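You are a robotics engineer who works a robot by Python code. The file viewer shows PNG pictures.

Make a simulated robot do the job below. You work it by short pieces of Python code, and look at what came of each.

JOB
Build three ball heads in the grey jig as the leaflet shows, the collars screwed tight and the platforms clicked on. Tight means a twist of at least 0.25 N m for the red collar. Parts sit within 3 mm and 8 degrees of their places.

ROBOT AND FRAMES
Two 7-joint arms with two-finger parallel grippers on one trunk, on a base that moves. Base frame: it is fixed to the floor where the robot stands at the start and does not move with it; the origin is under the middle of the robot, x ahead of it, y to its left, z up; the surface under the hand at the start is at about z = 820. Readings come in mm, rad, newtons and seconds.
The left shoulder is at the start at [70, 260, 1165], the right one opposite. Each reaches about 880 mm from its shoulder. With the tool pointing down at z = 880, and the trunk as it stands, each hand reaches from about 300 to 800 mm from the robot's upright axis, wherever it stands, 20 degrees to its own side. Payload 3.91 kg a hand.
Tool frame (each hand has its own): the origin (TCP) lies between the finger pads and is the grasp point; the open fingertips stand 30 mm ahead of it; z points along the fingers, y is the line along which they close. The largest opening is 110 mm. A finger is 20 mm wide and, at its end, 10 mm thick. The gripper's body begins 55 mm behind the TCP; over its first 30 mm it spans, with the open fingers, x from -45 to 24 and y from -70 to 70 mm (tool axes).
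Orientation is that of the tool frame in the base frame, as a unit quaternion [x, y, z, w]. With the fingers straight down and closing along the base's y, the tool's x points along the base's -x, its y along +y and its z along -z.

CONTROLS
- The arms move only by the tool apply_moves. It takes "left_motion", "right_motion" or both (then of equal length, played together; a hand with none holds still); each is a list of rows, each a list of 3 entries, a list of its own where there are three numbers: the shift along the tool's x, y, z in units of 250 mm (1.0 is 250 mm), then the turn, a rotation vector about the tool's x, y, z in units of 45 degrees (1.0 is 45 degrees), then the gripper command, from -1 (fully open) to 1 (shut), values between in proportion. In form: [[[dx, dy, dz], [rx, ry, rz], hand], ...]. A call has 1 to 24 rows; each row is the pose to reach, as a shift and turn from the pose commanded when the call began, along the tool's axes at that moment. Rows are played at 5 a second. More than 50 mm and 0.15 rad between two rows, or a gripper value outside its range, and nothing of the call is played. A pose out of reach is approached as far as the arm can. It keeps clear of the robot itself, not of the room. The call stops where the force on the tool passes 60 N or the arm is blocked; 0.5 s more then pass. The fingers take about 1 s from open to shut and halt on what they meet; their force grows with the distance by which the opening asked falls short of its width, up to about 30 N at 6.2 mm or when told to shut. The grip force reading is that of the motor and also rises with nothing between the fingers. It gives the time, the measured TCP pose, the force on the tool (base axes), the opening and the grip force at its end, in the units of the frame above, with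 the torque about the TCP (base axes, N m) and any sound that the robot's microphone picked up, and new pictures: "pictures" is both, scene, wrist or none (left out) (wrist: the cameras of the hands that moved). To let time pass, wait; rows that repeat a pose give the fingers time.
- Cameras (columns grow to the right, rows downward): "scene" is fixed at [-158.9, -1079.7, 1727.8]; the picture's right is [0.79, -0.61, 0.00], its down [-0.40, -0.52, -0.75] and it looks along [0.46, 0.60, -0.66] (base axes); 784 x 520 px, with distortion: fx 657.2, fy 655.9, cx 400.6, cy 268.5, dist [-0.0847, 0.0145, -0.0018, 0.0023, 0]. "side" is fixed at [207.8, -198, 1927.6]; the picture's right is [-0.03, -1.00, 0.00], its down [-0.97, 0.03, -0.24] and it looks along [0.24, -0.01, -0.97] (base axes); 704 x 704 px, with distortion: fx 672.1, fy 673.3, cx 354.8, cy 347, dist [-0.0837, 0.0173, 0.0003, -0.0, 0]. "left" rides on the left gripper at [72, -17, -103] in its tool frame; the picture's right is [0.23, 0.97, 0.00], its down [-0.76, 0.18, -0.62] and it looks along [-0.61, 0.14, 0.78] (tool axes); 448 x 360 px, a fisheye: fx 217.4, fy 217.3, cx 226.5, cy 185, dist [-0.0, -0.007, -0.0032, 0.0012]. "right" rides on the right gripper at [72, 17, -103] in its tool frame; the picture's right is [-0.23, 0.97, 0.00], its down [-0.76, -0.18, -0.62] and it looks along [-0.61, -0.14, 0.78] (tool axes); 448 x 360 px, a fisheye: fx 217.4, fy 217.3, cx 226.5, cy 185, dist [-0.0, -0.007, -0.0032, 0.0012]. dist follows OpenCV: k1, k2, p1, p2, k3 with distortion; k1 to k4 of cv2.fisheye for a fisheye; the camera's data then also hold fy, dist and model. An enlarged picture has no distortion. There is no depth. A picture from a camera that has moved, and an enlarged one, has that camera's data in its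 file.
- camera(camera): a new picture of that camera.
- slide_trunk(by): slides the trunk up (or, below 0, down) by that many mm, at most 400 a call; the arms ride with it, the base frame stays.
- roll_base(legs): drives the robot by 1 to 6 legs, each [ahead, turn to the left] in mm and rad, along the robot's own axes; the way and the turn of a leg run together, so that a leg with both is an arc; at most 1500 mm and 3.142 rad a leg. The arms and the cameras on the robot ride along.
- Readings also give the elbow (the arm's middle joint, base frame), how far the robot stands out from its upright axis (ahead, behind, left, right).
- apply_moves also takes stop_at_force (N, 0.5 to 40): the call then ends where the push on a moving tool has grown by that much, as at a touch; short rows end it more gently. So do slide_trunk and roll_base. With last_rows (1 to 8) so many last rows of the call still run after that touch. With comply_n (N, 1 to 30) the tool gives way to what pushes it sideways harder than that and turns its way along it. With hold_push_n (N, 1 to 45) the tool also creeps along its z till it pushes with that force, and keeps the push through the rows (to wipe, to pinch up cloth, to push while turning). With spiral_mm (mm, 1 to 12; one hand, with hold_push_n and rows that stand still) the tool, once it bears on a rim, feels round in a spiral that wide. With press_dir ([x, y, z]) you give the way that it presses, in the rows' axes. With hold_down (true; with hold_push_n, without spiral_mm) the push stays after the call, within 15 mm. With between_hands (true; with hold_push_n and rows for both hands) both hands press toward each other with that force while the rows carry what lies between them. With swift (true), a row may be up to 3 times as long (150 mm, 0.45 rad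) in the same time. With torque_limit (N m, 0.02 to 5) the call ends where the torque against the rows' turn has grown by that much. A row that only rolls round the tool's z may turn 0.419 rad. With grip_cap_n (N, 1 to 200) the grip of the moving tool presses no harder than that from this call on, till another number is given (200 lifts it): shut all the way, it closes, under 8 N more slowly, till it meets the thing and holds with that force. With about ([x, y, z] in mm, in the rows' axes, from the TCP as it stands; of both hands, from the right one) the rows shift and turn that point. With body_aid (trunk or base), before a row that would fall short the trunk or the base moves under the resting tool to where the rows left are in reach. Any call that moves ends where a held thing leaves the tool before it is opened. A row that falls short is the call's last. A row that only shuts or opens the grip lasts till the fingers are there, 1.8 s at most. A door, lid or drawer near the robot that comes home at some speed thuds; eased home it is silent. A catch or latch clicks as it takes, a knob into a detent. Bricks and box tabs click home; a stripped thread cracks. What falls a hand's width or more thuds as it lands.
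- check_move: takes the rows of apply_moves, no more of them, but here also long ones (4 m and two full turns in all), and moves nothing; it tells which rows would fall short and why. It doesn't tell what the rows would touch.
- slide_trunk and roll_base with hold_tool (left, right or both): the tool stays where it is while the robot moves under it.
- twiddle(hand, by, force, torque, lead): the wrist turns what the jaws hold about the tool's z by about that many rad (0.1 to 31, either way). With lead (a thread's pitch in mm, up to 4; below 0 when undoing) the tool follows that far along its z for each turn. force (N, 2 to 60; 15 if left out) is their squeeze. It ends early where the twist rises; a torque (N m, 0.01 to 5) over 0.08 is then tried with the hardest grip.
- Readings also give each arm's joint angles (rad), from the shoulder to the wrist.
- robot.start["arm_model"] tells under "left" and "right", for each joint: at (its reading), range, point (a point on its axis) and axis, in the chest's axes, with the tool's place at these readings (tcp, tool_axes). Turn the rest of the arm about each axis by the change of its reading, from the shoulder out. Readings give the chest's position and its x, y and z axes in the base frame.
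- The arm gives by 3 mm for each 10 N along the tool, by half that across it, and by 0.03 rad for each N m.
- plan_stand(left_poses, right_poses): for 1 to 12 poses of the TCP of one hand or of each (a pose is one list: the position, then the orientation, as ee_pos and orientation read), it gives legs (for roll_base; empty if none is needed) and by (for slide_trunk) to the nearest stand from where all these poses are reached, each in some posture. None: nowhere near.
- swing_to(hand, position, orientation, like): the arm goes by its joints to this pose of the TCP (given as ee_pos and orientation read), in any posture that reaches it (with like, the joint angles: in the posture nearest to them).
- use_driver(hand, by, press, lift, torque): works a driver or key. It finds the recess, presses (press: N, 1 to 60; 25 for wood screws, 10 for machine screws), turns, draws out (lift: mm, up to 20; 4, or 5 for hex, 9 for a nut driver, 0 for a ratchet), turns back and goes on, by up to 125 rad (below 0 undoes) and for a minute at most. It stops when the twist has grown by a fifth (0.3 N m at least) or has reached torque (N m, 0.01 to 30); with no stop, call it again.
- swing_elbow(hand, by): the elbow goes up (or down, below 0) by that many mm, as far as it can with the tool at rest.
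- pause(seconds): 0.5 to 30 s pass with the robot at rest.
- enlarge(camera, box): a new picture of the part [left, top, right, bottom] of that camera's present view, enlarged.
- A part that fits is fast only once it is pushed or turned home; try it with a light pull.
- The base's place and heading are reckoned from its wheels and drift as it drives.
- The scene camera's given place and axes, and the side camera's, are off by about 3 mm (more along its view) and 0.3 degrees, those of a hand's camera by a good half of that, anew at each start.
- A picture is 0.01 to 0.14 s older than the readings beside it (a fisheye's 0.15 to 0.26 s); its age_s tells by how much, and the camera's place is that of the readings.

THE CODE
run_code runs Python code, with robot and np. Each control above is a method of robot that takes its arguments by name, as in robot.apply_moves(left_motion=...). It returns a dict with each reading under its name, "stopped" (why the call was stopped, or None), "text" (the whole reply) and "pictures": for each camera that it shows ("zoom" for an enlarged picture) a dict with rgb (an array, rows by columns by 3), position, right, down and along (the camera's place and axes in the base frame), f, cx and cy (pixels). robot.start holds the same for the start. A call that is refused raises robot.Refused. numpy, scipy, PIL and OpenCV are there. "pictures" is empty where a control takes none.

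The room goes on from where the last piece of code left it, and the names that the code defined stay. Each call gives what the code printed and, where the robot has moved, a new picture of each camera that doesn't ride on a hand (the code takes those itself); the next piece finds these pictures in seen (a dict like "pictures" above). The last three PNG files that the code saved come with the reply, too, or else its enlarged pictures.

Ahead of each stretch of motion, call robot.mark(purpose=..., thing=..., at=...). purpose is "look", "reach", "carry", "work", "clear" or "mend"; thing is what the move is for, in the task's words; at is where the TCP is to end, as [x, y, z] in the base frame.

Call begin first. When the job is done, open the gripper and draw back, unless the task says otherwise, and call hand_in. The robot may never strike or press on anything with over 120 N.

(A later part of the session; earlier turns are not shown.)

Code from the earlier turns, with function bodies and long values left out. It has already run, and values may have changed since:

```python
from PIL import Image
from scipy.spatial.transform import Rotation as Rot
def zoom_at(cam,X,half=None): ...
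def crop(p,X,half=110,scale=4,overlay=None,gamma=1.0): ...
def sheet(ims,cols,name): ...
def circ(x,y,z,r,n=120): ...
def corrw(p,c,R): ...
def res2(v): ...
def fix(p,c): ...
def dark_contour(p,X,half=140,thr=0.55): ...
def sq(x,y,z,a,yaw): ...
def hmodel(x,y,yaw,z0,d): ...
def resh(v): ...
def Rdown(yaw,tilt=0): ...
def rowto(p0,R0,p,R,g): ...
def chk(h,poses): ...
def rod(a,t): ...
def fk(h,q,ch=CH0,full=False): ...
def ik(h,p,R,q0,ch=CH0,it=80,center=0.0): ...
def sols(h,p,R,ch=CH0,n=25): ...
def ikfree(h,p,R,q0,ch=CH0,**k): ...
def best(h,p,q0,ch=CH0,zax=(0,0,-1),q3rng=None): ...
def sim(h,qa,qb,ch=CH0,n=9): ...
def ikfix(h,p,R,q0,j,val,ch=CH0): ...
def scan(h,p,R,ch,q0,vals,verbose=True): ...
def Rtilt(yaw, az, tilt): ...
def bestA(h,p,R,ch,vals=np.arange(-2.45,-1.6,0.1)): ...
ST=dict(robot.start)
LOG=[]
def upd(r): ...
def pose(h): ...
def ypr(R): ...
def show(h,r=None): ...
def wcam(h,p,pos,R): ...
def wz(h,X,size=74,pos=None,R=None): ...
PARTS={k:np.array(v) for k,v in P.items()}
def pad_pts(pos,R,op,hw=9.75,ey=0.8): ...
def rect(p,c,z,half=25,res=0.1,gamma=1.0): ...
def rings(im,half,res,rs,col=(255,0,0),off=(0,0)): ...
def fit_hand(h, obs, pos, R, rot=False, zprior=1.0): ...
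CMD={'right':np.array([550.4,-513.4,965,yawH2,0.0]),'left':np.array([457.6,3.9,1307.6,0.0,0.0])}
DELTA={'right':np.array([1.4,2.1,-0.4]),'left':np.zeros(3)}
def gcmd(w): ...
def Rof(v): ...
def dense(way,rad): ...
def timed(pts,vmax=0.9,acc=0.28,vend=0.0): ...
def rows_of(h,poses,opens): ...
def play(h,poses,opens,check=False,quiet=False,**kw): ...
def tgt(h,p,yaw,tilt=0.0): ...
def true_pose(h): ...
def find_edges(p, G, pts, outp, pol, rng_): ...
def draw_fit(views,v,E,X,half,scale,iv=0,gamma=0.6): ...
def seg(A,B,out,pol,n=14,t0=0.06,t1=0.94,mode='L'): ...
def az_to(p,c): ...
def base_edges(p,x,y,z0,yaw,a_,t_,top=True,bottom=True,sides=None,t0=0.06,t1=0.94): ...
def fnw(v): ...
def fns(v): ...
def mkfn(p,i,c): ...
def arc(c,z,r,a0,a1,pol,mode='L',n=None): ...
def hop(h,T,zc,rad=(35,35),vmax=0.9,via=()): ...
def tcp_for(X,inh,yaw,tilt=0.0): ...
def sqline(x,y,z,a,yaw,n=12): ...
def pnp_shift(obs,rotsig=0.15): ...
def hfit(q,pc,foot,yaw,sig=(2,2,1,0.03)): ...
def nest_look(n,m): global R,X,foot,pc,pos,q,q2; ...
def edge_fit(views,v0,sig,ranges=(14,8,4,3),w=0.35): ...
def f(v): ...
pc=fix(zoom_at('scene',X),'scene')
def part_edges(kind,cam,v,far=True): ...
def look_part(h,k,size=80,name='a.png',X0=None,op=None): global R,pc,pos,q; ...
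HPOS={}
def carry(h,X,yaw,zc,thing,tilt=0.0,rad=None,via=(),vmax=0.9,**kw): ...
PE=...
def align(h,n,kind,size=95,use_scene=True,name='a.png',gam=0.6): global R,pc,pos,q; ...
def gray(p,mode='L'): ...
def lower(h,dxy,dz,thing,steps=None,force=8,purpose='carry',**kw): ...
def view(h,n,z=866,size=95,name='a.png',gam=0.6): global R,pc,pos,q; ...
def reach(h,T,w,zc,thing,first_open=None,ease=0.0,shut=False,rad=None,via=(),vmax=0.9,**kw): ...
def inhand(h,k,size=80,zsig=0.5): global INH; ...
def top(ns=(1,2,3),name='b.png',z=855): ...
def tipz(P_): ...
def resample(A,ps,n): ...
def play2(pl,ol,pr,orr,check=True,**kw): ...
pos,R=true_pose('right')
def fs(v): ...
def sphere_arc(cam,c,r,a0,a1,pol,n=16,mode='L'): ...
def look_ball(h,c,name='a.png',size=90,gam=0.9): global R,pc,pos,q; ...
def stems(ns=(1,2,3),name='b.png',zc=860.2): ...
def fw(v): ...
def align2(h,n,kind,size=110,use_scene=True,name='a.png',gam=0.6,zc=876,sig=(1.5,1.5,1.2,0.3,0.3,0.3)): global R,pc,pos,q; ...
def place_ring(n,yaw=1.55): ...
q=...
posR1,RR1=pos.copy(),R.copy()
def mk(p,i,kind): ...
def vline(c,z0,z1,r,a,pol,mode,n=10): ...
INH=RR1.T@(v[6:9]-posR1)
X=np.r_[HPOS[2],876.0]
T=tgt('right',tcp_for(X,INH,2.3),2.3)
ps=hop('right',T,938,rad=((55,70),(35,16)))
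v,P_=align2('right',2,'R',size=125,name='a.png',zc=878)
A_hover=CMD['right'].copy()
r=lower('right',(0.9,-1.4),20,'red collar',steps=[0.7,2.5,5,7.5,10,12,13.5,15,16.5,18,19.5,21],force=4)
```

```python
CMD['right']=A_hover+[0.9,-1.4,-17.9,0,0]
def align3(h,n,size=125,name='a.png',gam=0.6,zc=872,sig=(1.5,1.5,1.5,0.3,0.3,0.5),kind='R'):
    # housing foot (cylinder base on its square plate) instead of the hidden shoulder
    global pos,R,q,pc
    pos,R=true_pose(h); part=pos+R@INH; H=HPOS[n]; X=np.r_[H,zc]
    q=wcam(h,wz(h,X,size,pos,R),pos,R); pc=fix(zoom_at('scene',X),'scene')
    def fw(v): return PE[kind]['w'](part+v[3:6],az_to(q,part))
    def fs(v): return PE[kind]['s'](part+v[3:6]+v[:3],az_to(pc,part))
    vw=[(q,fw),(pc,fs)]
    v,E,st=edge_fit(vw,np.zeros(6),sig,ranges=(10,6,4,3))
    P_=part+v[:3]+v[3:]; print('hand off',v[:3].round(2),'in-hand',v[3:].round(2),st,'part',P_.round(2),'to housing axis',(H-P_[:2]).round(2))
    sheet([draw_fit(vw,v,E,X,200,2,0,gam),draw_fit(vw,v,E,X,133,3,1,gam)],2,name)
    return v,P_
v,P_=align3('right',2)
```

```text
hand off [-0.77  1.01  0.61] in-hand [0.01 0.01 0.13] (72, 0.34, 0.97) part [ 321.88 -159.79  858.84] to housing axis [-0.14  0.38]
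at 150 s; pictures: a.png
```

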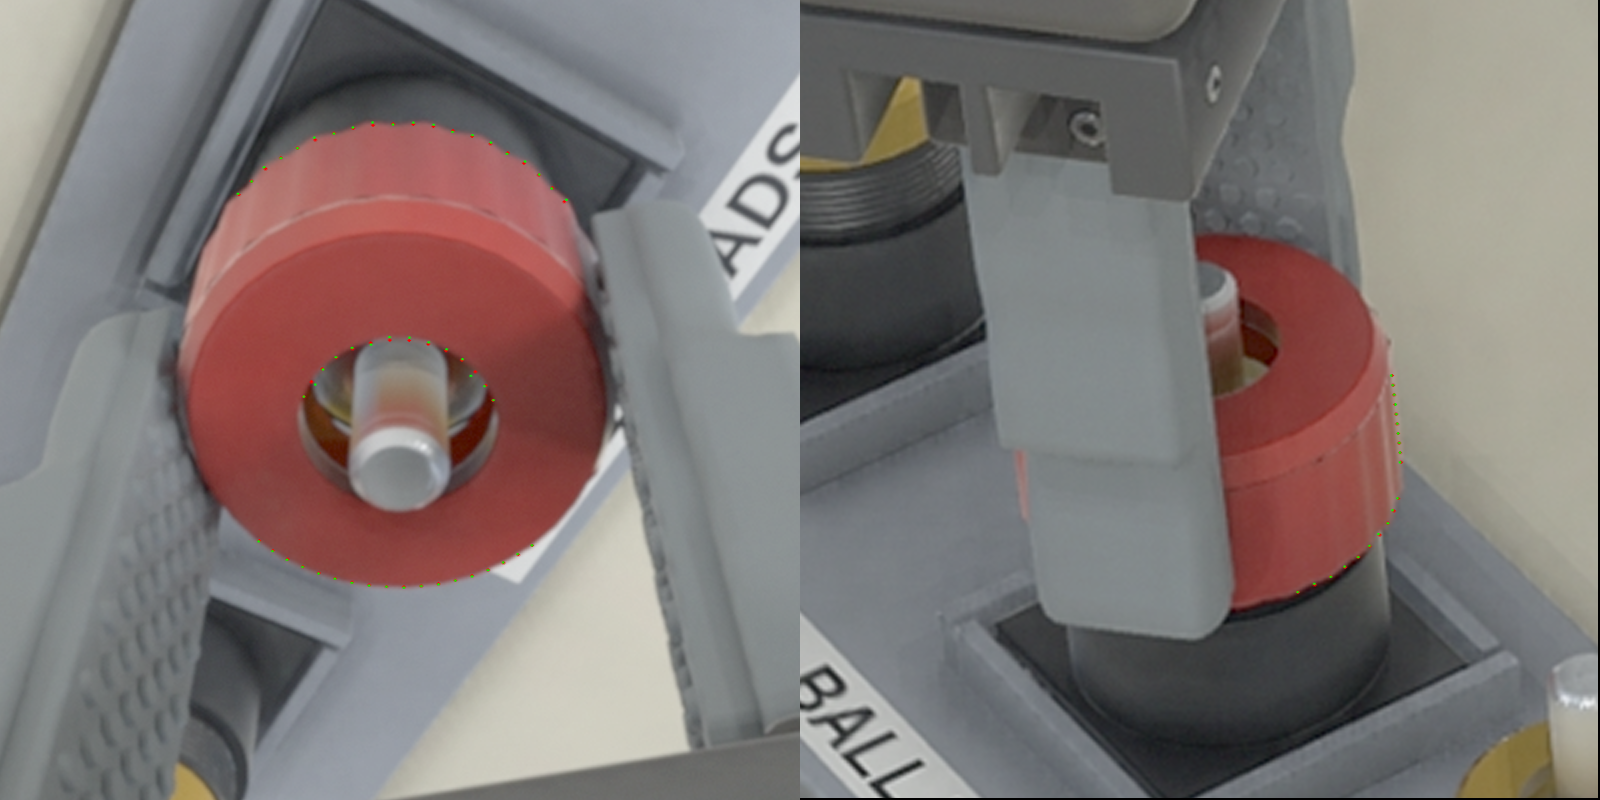

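```python
robot.mark(purpose='work',thing='red collar',at=(true_pose('right')[0]+[0,0,-1.5]).round(1).tolist())
r=upd(robot.twiddle(hand='right',by=6.4,force=15,torque=0.4,lead=1.5))
show('right',r)
print([k for k in r.keys()])
pos,R=pose('right'); X=np.r_[HPOS[2],868]
q=wcam('right',wz('right',X,125,pos,R),pos,R); pc=fix(zoom_at('scene',X),'scene')
sheet([crop(q,X,200,2,gamma=.6)[0],crop(pc,X,100,4,gamma=.6,overlay=[(circ(*HPOS[2],858.8,21.37,40),(0,255,0))])[0]],2,'a.png')
```

```text
right t 177.0 p [ 319.7 -160.9  893.1] yaw/lean (2.183, array([-0.0026,  0.0081])) F [0.4, 0.8, 0.5] T [-0.02, -0.01, -0.02] op 64.2 gf 0.1 q [ 1.3   0.38 -1.84  2.31 -1.46 -0.43  1.32] chest z 1292.6 stopped None
  >> fingers rolled: 6.405 | strokes: 3
['stopped', 'text', 'time_s', 'left_ee_pos', 'left_orientation', 'left_wrist_force', 'left_mean force', 'left_torque', 'left_opening', 'left_grasp_force', 'left_joint angles', 'left_elbow', 'right_ee_pos', 'right_orientation', 'right_wrist_force', 'right_mean force', 'right_torque', 'right_opening', 'right_grasp_force', 'right_joint angles', 'right_elbow', 'trunk travel left (down, up)', 'robot x, y, heading', 'stands out', 'chest position', 'chest axes', 'fingers rolled', 'strokes', 'pictures']
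at 177 s; pictures: scene, side, a.png
```

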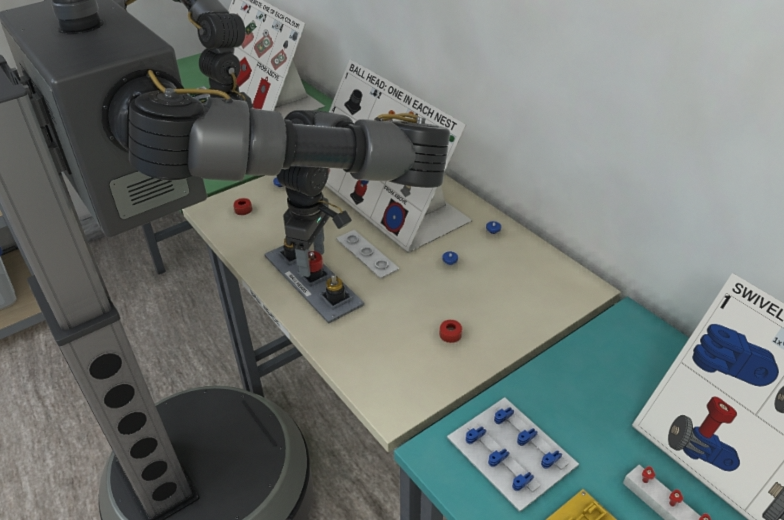

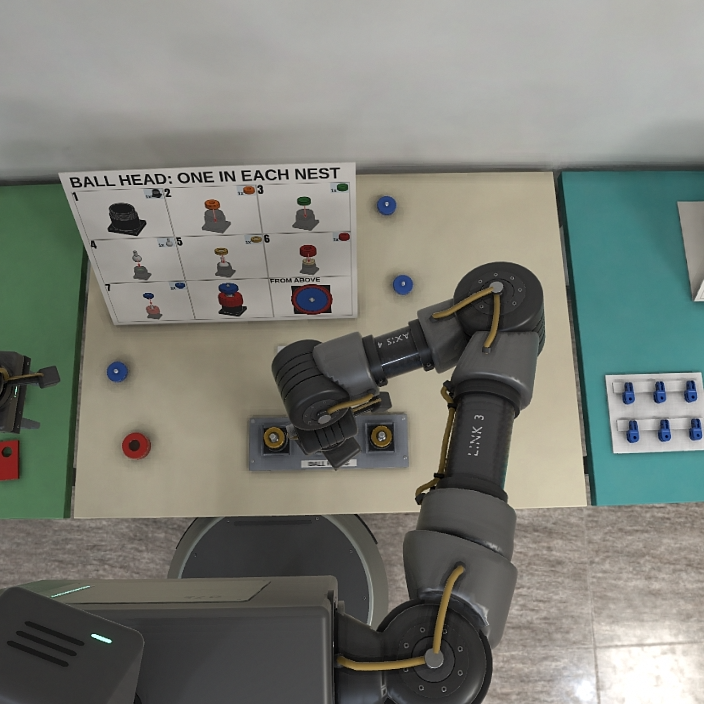

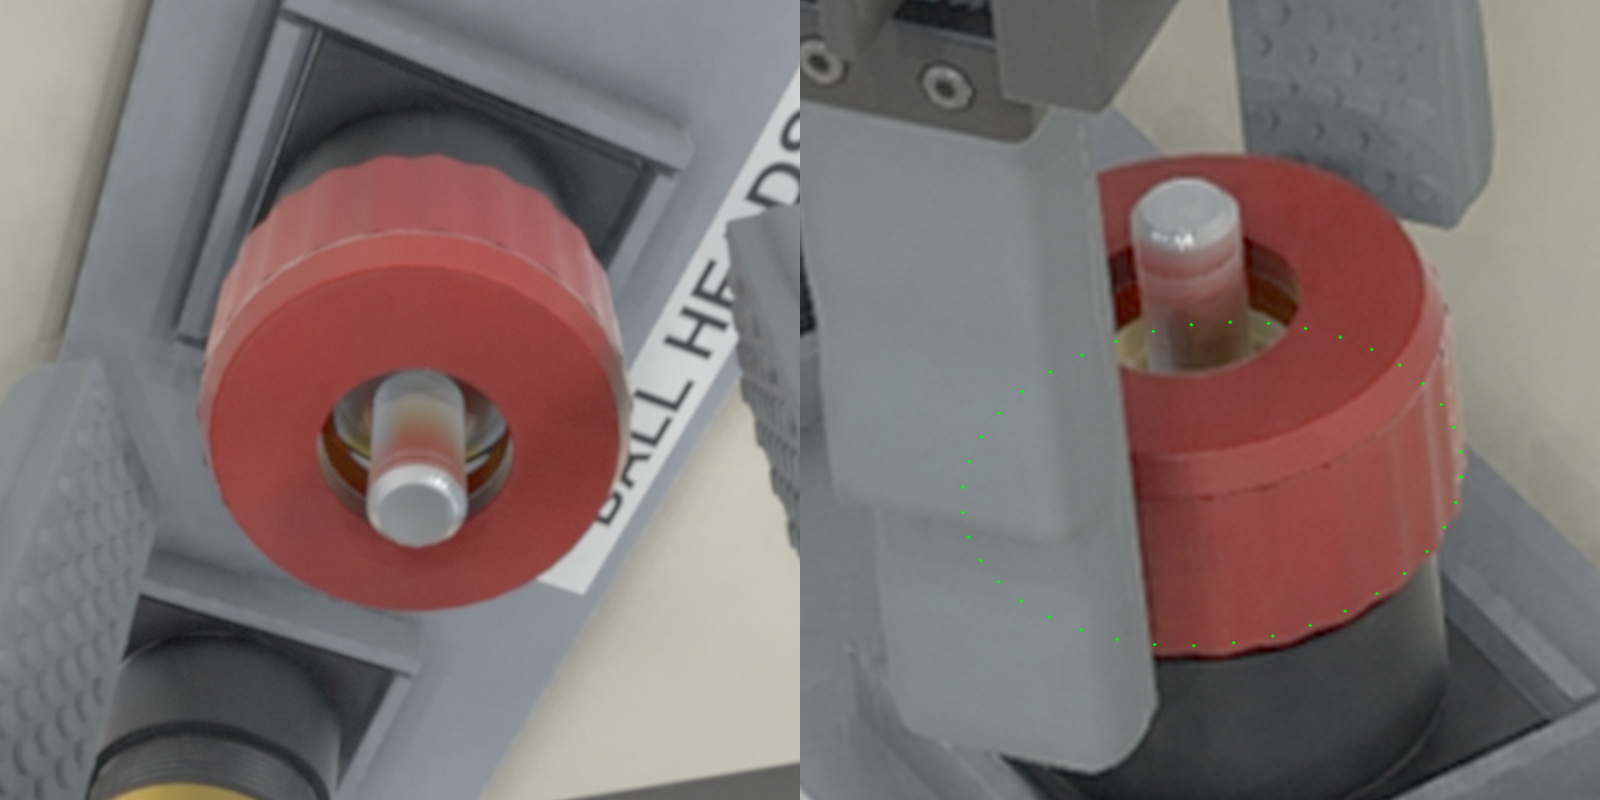

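```python
robot.mark(purpose='work',thing='red collar',at=(true_pose('right')[0]+[0,0,-3.5]).round(1).tolist())
r=upd(robot.twiddle(hand='right',by=22,force=15,torque=0.4,lead=1.5))
show('right',r)
def viewR(h,n,z=858.8,name='a.png'):
    global pos,R,q,pc
    pos,R=pose(h); X=np.r_[HPOS[n],868]
    q=wcam(h,wz(h,X,125,pos,R),pos,R); pc=fix(zoom_at('scene',X),'scene')
    sheet([crop(q,X,200,2,gamma=.6)[0],crop(pc,X,100,4,gamma=.6,overlay=[(circ(*HPOS[n],z,21.37,40),(0,255,0)),(circ(*HPOS[n],889.8,4.0,12),(0,0,255))])[0]],2,name)
viewR('right',2)
```

```text
right t 244.9 p [ 320.7 -159.7  890.4] yaw/lean (1.4845, array([0.0074, 0.0068])) F [0.0, -0.2, -1.2] T [-0.03, 0.0, 0.02] op 64.5 gf 0.0 q [ 1.28  0.37 -1.83  2.3  -1.48 -0.45  2.03] chest z 1292.6 stopped the twist at the wrist rose to the torque asked for
  >> fingers rolled: 16.336 | strokes: 7 | stopped: the twist at the wrist rose to the torque asked for
at 245 s; pictures: scene, side, a.png
```

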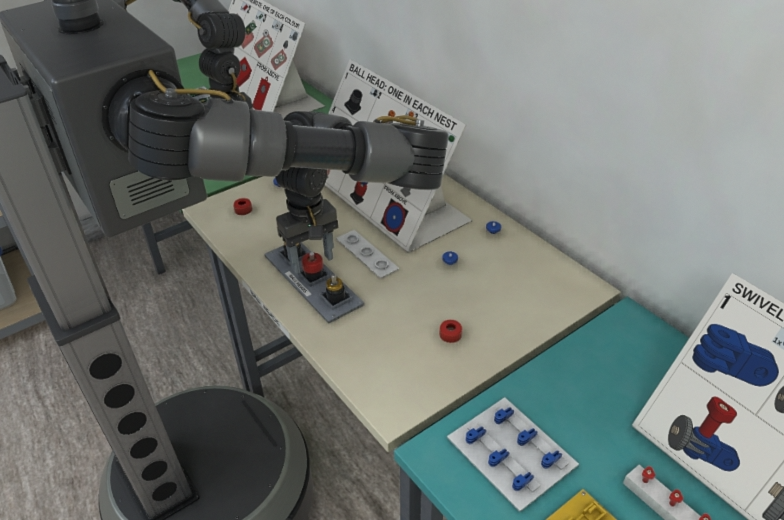

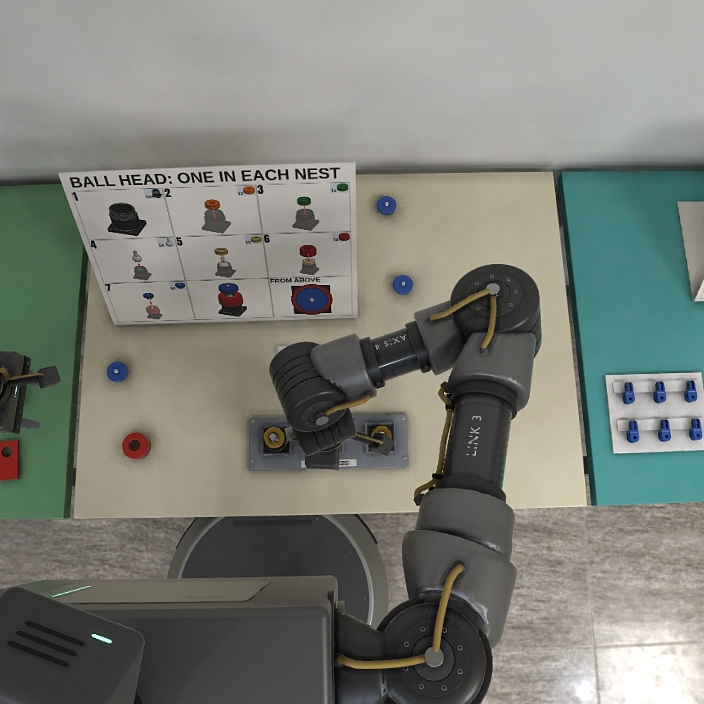

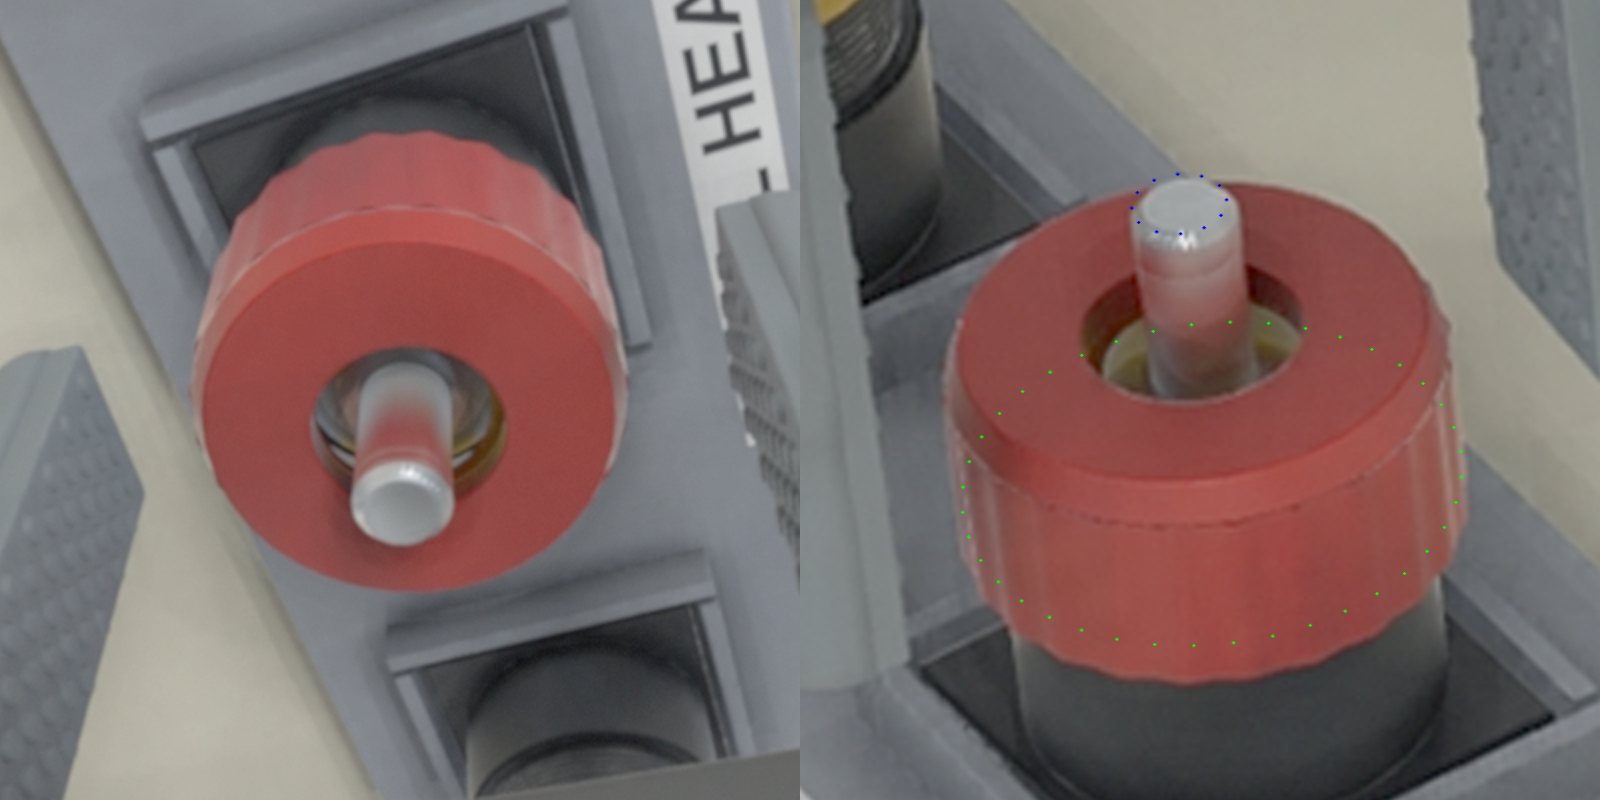

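```python
print('CMD before',CMD['right'].round(2),'read',pose('right')[0],ypr(pose('right')[1]))
# collar place from the scene camera
def fsR(c,az): return [arc(c,c[2],21.37,az-60,az+70,-1,'R'),arc(c,c[2]+21.09,19.51,az+180-60,az+180-20,-1,'R'),arc(c,c[2]+21.09,19.51,az+180+20,az+180+60,-1,'R'),vline(c,c[2]+1,c[2]+14,21.5,az+89,-1,'R'),vline(c,c[2]+1,c[2]+14,21.5,az-89,-1,'R')]
v,E,st=edge_fit([(pc,lambda v:fsR(v,az_to(pc,v)))],[*HPOS[2],855],[.5,.5,2],ranges=(10,6,4,3)); print('collar N2',v.round(2),st); C2=v.copy()
v,E,st=edge_fit([(q,lambda v:PE['R']['w'](C2-v,az_to(q,C2))[:2])],[0,0,0],[3,3,1.5],ranges=(25,14,7,4,3)); print('true-read',v.round(2),st,'true',(pos+v).round(2),'-DELTA',(pos+v-DELTA['right']).round(2))
ch=np.array(ST['chest position'])
for nm,p in (('R2',[317.9,156.3,853.5]),('R2up',[317.9,156.3,935]),('N1',[321.8,-74.7,938]),('N1lo',[321.8,-74.7,888]),('P1',[442.2,193.7,858])):
    for yaw in (1.5,2.6):
        o=scan('left',np.array(p,float),Rdown(yaw),ch,[1.6,0.4,-2.2,2.0,-1.0,-0.2,-1],2 and np.arange(-2.45,-1.6,0.1),False)
        qq,m=max(o,key=lambda x:x[1]); print(nm,yaw,qq.round(2),round(m,2))
```

```text
CMD before [ 320.55 -161.07  891.03    2.3     0.  ] read [ 320.7 -159.7  890.4] (1.4845, array([0.0074, 0.0068]))
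collar N2 [ 321.6  -159.38  854.89] (62, 0.4, 1.0)
true-read [ 1.18  1.22 -0.65] (38, 0.2, 1.0) true [ 321.88 -158.48  889.75] -DELTA [ 320.38 -159.58  888.95]
R2 1.5 [ 1.4   0.28 -2.15  2.21 -1.14 -0.5  -1.35] 0.3
R2 2.6 [ 1.4   0.28 -2.15  2.21 -1.14 -0.5  -0.25] 0.3
R2up 1.5 [ 1.83  0.07 -2.45  2.4  -0.74 -0.37 -1.18] 0.12
R2up 2.6 [ 1.83  0.07 -2.45  2.4  -0.74 -0.37 -0.08] 0.12
N1 1.5 [ 1.51 -0.28 -1.85  1.83 -1.33 -0.12 -1.1 ] 0.12
N1 2.6 [ 1.51 -0.28 -1.85  1.83 -1.33 -0.12 -0.  ] 0.12
N1lo 1.5 [ 1.42 -0.29 -1.95  1.74 -1.26 -0.2  -1.18] 0.11
N1lo 2.6 [ 1.42 -0.29 -1.95  1.74 -1.26 -0.2  -0.08] 0.11
P1 1.5 [ 1.51  0.41 -2.15  1.87 -1.   -0.23 -1.8 ] 0.42
P1 2.6 [ 1.51  0.41 -2.15  1.87 -1.   -0.23 -0.7 ] 0.42
at 245 s; pictures: none, as the robot has not moved
```

```python
CMD['right']=np.array([320.45,-160.3,888.6,1.485,0.0])
TR=tgt('right',[*PARTS['R3'],853.8],3.0); TL=tgt('left',[*PARTS['R2'],853.8],2.6)
pr=hop('right',TR,938,rad=((22,50),(60,45)))
A=CMD['left']; pl=timed(dense([A,np.r_[TL[:2],925,2.6,0],TL],[(70,40)]))
n=max(len(pr),len(pl)); print(len(pr),len(pl))
pl=resample(CMD['left'],pl,n) if len(pl)<n else pl
for a,b in zip(pl,pr): print(a.round(1),b.round(1))
pl=list(pl)+[TL]; pr=list(pr)+[TR]
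ol=[58]*n+[0]; orr=[64,64]+[58]*(n-2)+[0]
play2(pl,ol,pr,orr,check='only')
```

```text
19 14
[379.3 293.5 929.9   1.5   0. ] [ 320.4 -160.3  895.9    1.5    0. ]
[377.5 289.4 929.8   1.5   0. ] [ 320.4 -160.3  915.1    1.5    0. ]
[374.5 282.7 929.6   1.6   0. ] [ 323.4 -167.6  930.     1.5    0. ]
[370.3 273.6 929.2   1.7   0. ] [ 330.  -183.7  936.2    1.6    0. ]
[365.2 262.2 928.8   1.8   0. ] [ 339.4 -206.9  938.     1.7    0. ]
[359.8 250.2 928.4   1.9   0. ] [ 349.6 -232.   938.     1.9    0. ]
[354.5 238.4 928.    1.9   0. ] [ 359.8 -257.1  938.     2.     0. ]
[349.1 226.6 927.5   2.    0. ] [ 370.  -282.2  938.     2.1    0. ]
[343.8 214.7 927.1   2.1   0. ] [ 380.2 -307.2  938.     2.2    0. ]
[338.5 202.9 926.    2.2   0. ] [ 390.4 -332.3  938.     2.4    0. ]
[333.1 191.  923.7   2.3   0. ] [ 400.6 -357.4  938.     2.5    0. ]
[328.  179.6 920.    2.4   0. ] [ 410.8 -382.5  938.     2.6    0. ]
[323.7 170.1 914.7   2.5   0. ] [ 421.  -407.6  937.8    2.8    0. ]
[320.2 162.3 907.6   2.5   0. ] [ 430.2 -430.   933.6    2.9    0. ]
[317.7 156.9 896.2   2.6   0. ] [ 436.9 -446.5  922.9    2.9    0. ]
[317.  155.4 878.9   2.6   0. ] [ 440.7 -455.9  901.1    3.     0. ]
[317.  155.3 864.5   2.6   0. ] [ 440.9 -456.4  875.1    3.     0. ]
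[317.  155.3 855.8   2.6   0. ] [ 440.9 -456.4  859.     3.     0. ]
[317.  155.3 852.5   2.6   0. ] [ 440.9 -456.4  853.     3.     0. ]
every row is in reach
at 245 s; pictures: scene, side
```

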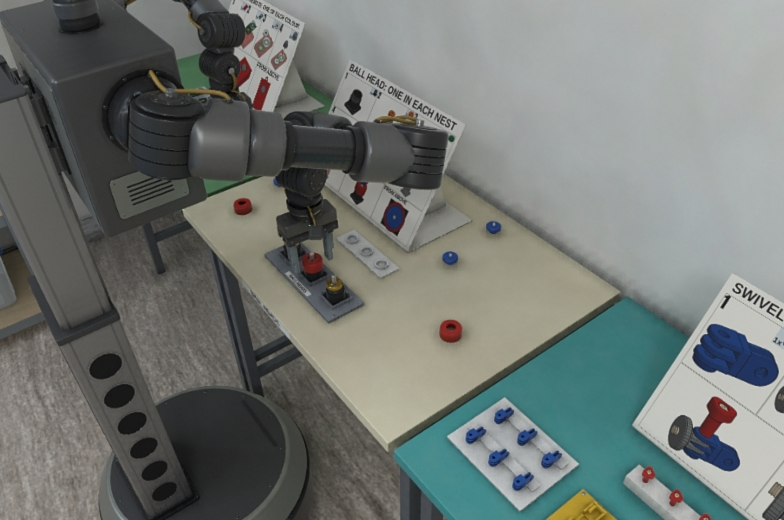

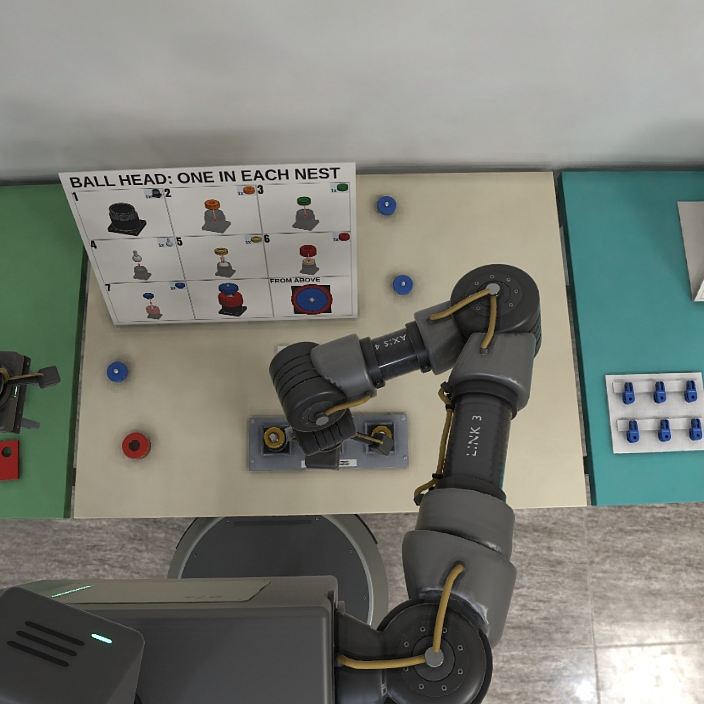

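```python
for l in LOG[::4]+LOG[-4:]:
    print(l.get('time_s'),l.get('robot x, y, heading'),l.get('left_ee_pos'),l.get('chest position'),l.get('right_ee_pos'))
```

```text
2.3 [-2.7, -0.1, 0.001] [457.7, 2.2, 1306.8] [1.5, 0.7, 1305.1] [401.7, -490.2, 1304.1]
15.2 [-2.7, -0.1, 0.001] [457.3, 4.3, 1307.8] [-0.4, -0.9, 1302.3] [319.2, -75.5, 870.8]
32.4 [-2.7, -0.1, 0.001] [457.1, 4.3, 1308.0] [-0.5, -1.2, 1301.9] [287.2, -370.5, 862.7]
41.1 [-2.7, -0.1, 0.001] [457.1, 4.1, 1308.0] [0.4, 0.1, 1298.7] [293.8, -500.9, 854.4]
52.7 [-2.7, -0.1, 0.001] [457.3, 4.3, 1308.1] [-0.8, -1.0, 1299.8] [320.9, -162.5, 904.0]
61.9 [-2.7, -0.1, 0.001] [457.2, 4.5, 1308.1] [-0.4, 1.0, 1301.7] [319.9, -74.9, 893.7]
72.9 [-2.7, -0.1, 0.001] [320.5, -76.2, 893.7] [0.9, -1.4, 1302.1] [701.0, -365.9, 854.1]
85.8 [-2.7, -0.1, 0.001] [378.0, 295.4, 930.8] [0.0, 1.4, 1303.2] [319.3, -160.3, 902.6]
94.7 [-2.7, -0.1, 0.001] [378.0, 295.4, 930.8] [0.1, 1.4, 1303.6] [321.9, -159.3, 905.4]
103.4 [-2.7, -0.1, 0.001] [377.9, 295.5, 930.9] [0.3, 1.2, 1298.4] [320.5, -75.4, 904.4]
116.1 [-2.7, -0.1, 0.001] [378.0, 295.4, 930.8] [-0.5, 0.4, 1299.4] [459.9, -327.0, 853.9]
129.0 [-2.7, -0.1, 0.001] [377.7, 294.6, 931.3] [-0.2, 0.2, 1300.3] [322.5, -160.9, 930.3]
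139.5 [-2.7, -0.1, 0.001] [377.6, 294.9, 931.3] [-0.2, 0.3, 1302.4] [320.6, -74.5, 899.2]
150.3 [-2.7, -0.1, 0.001] [377.4, 295.1, 930.8] [0.4, 0.5, 1293.4] [319.8, -160.5, 893.1]
147.5 [-2.7, -0.1, 0.001] [377.4, 295.1, 931.0] [0.3, 0.5, 1293.5] [319.6, -159.2, 911.0]
150.3 [-2.7, -0.1, 0.001] [377.4, 295.1, 930.8] [0.4, 0.5, 1293.4] [319.8, -160.5, 893.1]
177.0 [-2.7, -0.1, 0.001] [377.3, 295.0, 931.0] [1.1, 0.5, 1292.6] [319.7, -160.9, 893.1]
244.9 [-2.7, -0.1, 0.001] [377.3, 294.9, 931.0] [1.1, 0.4, 1292.6] [320.7, -159.7, 890.4]
at 245 s; pictures: none, as the robot has not moved
```

```python
robot.mark(purpose='reach',thing='red collars',at=(TR[:3]+DELTA['right']).round(1).tolist())
r=play2(pl,ol,pr,orr,check=True,grip_cap_n=200)
inhand('right','R3',size=115); INH_R=INH.copy(); im1=np.array(Image.open('a.png'))
inhand('left','R2',size=115); INH_L=INH.copy(); im2=np.array(Image.open('a.png'))
Image.fromarray(np.vstack([im1,im2])).resize((1200,1200)).save('a.png')
```

```text
left t 250.2 p [313.6 156.3 852.8] yaw/lean (2.5968, array([-0.0033,  0.003 ])) F [0.3, -1.0, 0.3] T [0.03, -0.01, -0.02] op 42.1 gf 29.8 q [ 1.41  0.26 -2.2   2.21 -1.1  -0.5  -0.25] chest z 1294.2 stopped None
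  >> left joints allow a turn about the tool's z of: [2.793, -3.142] | right joints allow a turn about the tool's z of: [3.84, -2.269]
right t 250.2 p [ 439.7 -456.4  854. ] yaw/lean (2.9954, array([0.0066, 0.0075])) F [-0.7, -0.1, -0.1] T [0.0, -0.03, -0.01] op 41.6 gf 30.2 q [ 1.47  1.03 -2.11  1.71 -0.95 -0.13 -0.78] chest z 1294.2 stopped None
read-cmd [-3.4  1.   0.3] [-1.2 -0.   1. ]
in hand [ 2.2   0.18 33.6 ] (52, 0.38, 0.92)
in hand [ 2.34 -0.21 33.48] (52, 0.85, 0.69)
at 250 s; pictures: scene, side, a.png
```

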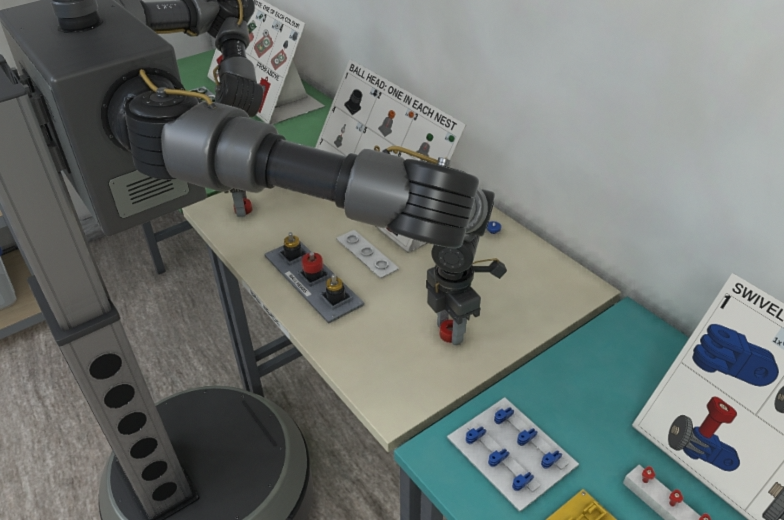

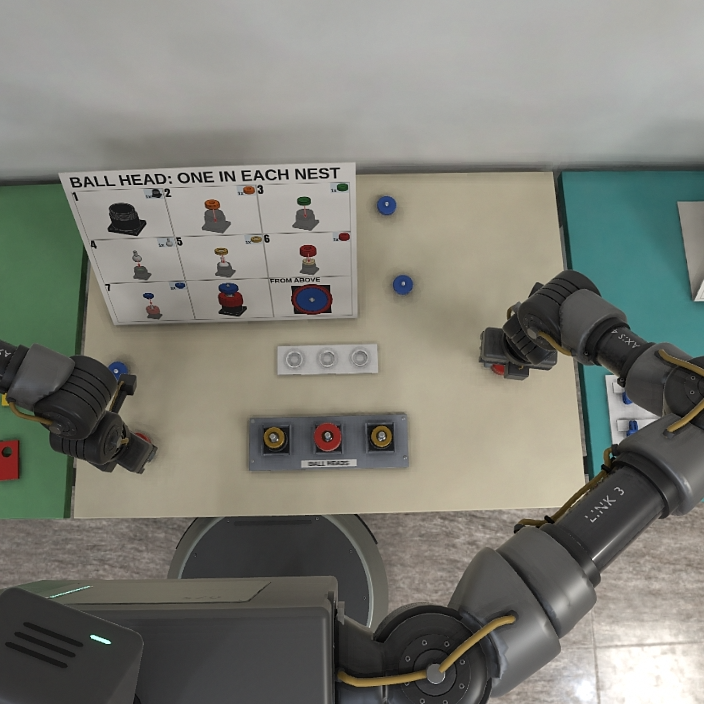

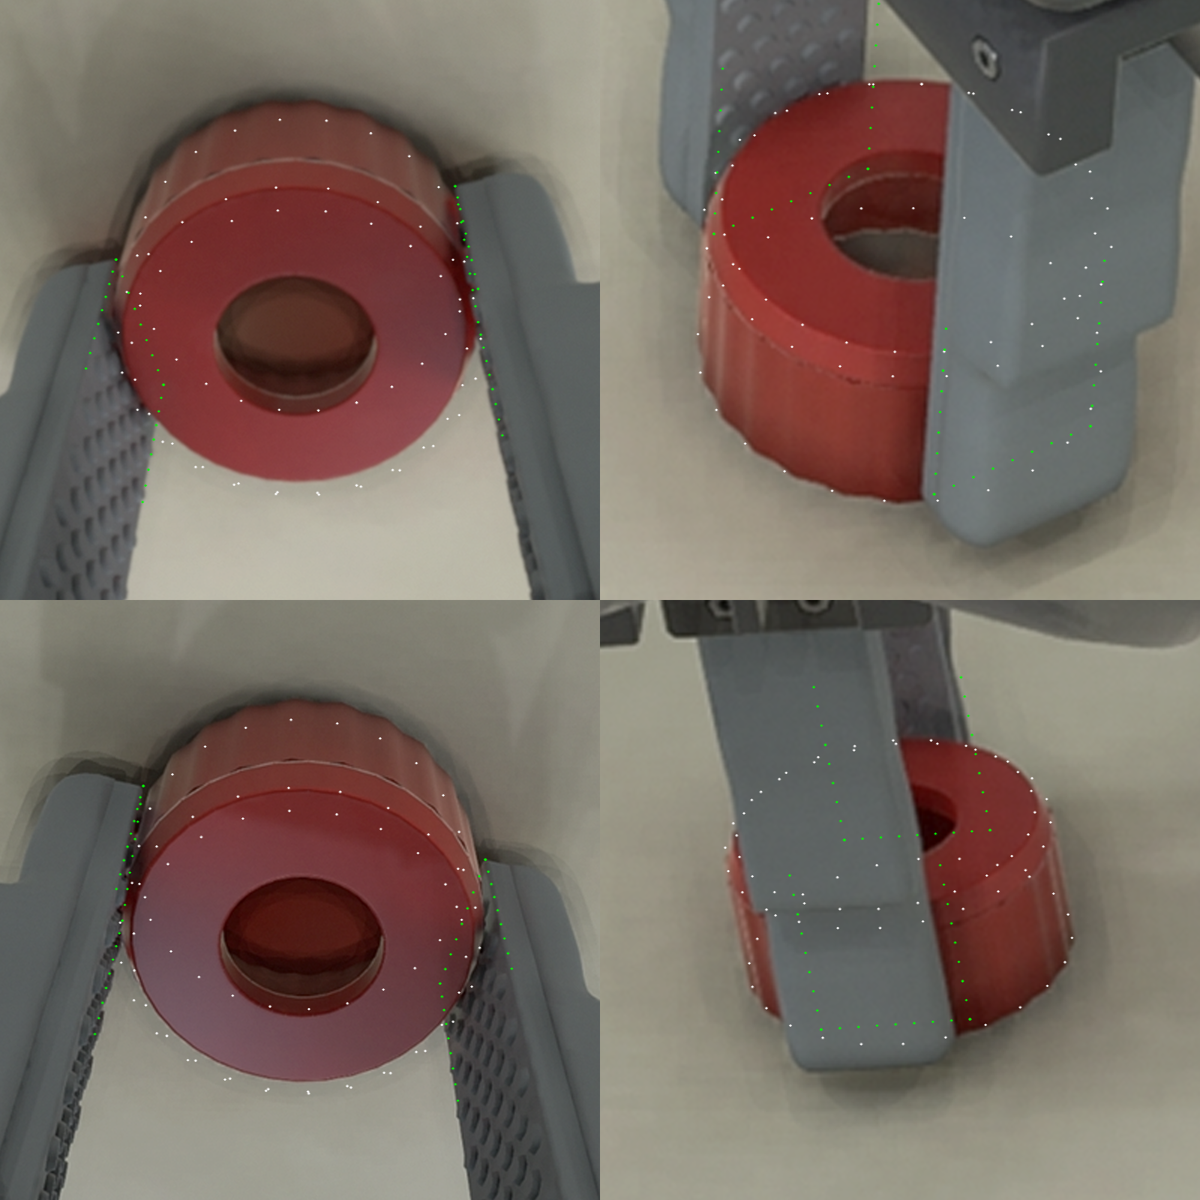

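```python
LEAN={'left':None,'right':None}
def rows_of(h,poses,opens):
    p0=CMD[h][:3]; R0=Rof(CMD[h])
    if LEAN[h] is not None:
        lx,ly=LEAN[h]; R0=Rot.from_rotvec([ly,-lx,0]).as_matrix()@R0   # tool z -> (lx,ly,-1)
    return [rowto(p0,R0,v[:3],Rof(v),gcmd(w)) for v,w in zip(poses,opens)]
print((Rot.from_rotvec([0.007,-0.006,0]).as_matrix()@Rdown(3.0))[:,2])
HAND='right'
def sR(c,az):
    y=Rof(CMD[HAND])[:,1]; fa=np.degrees(np.arctan2(y[1],y[0])); d=(fa-az+90)%180-90   # near finger relative to the camera
    out=[]
    if d+42<60: out+=[arc(c,c[2],21.37,az+max(d+42,-70),az+75,-1,'R'),vline(c,c[2]+1,c[2]+14,21.5,az+89,-1,'R')]
    if d-42>-60: out+=[arc(c,c[2],21.37,az-75,az+min(d-42,70),-1,'R'),vline(c,c[2]+1,c[2]+14,21.5,az-89,-1,'R')]
    return out
PE['R']['s']=sR
INH=INH_R.copy()
CMD['right']=CMD['right']+[-1.4,0,-0.5,-0.003,0]; LEAN['right']=(0.0068,0.007)
r=carry('right',np.r_[HPOS[3]+[0.7,-0.9],876.0],3.0,934,'red collar',rad=((55,70),(35,14)))
LEAN['right']=None
v,P_=align2('right',3,'R',size=125,name='a.png',zc=878)
```

```text
[ 0.00599992  0.0069999  -0.9999575 ]
right t 253.1 p [ 319.2 -246.1  909.2] yaw/lean (2.9974, array([0.0021, 0.0019])) F [-0.5, 0.1, -0.4] T [0.02, 0.04, 0.01] op 41.6 gf 29.9 q [ 1.51  0.6  -2.1   2.41 -1.21 -0.45  0.31] chest z 1294.1 stopped None
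  >> right joints allow a turn about the tool's z of: [2.618, -3.316]
   rows 12 read-cmd [ 0.9 -0.2  0.4]
hand off [-0.22 -0.27 -0.6 ] in-hand [ 0.08  0.01 -0.06] (117, 0.31, 0.85) part [ 321.86 -245.59  875.34] to housing axis [-0.56  1.17]
at 253 s; pictures: scene, side, a.png
```

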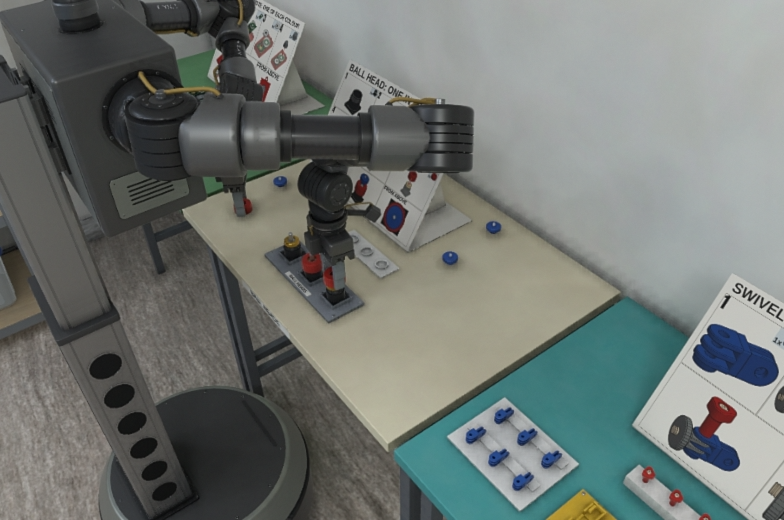

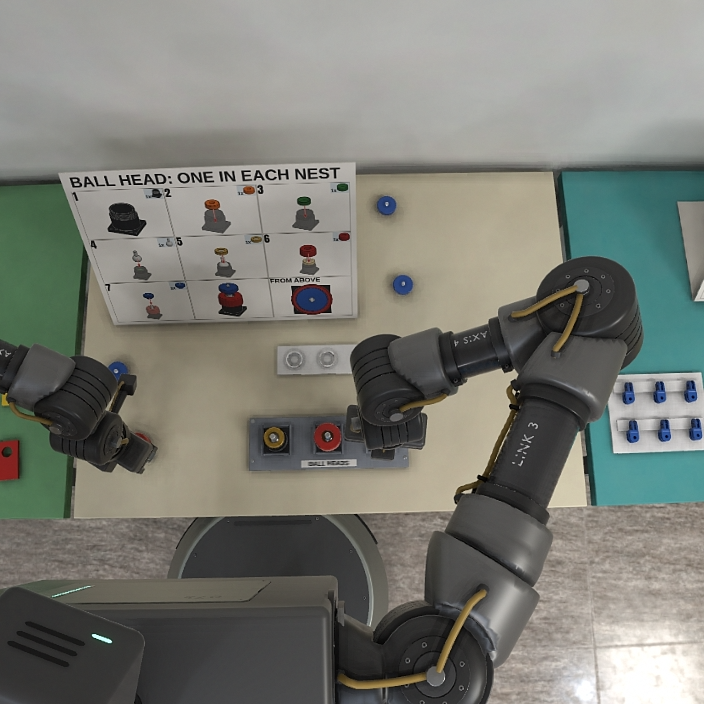

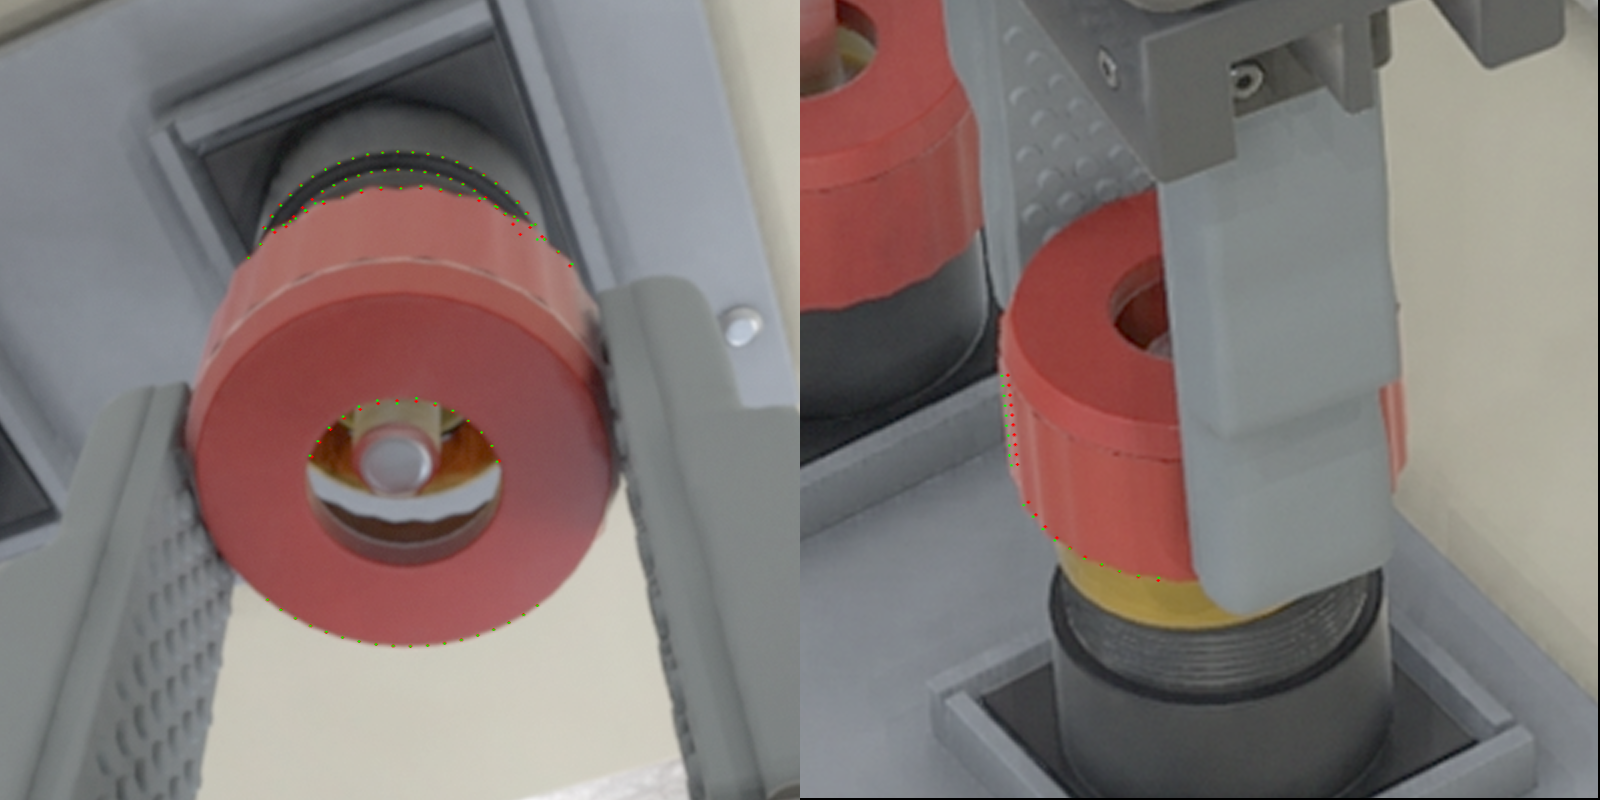

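```python
A_hover=CMD['right'].copy(); p_hover=pose('right')[0].copy()
r=lower('right',(-0.6,0.9),20,'red collar',steps=[0.7,2.5,5,8,10.5,12.5,14,15.5,17,18.5,20],force=4)
d=pose('right')[0]-p_hover; print(d)
CMD['right']=A_hover+[-0.6,0.9,d[2] if r['stopped'] else -20,0,0]
v,P_=align3('right',3)
```

```text
right t 255.8 p [ 318.7 -244.8  893.8] yaw/lean (2.9974, array([0.0021, 0.0019])) F [-0.2, 0.1, 0.9] T [0.02, -0.02, -0.03] op 41.6 gf 29.8 q [ 1.46  0.6  -2.1   2.37 -1.19 -0.48  0.27] chest z 1294.1 stopped stopped in row 11 (right hand): the force on the tool changed by as much as was asked; the commanded pose now lies on the row's line, as far along as the tool got
  >> right joints allow a turn about the tool's z of: [2.618, -3.142] | stopped in row 11 (right hand): the force on the tool changed by as much as was asked; the commanded pose now lies on the row's line, as far along as the tool got
   rows 11 read-cmd [  0.4   1.1 -15. ]
[ -0.5   1.3 -15.4]
hand off [-0.69 -0.31 -0.66] in-hand [ 0.06  0.   -0.04] (72, 0.29, 0.99) part [ 320.78 -244.74  859.9 ] to housing axis [0.53 0.31]
at 256 s; pictures: scene, side, a.png
```

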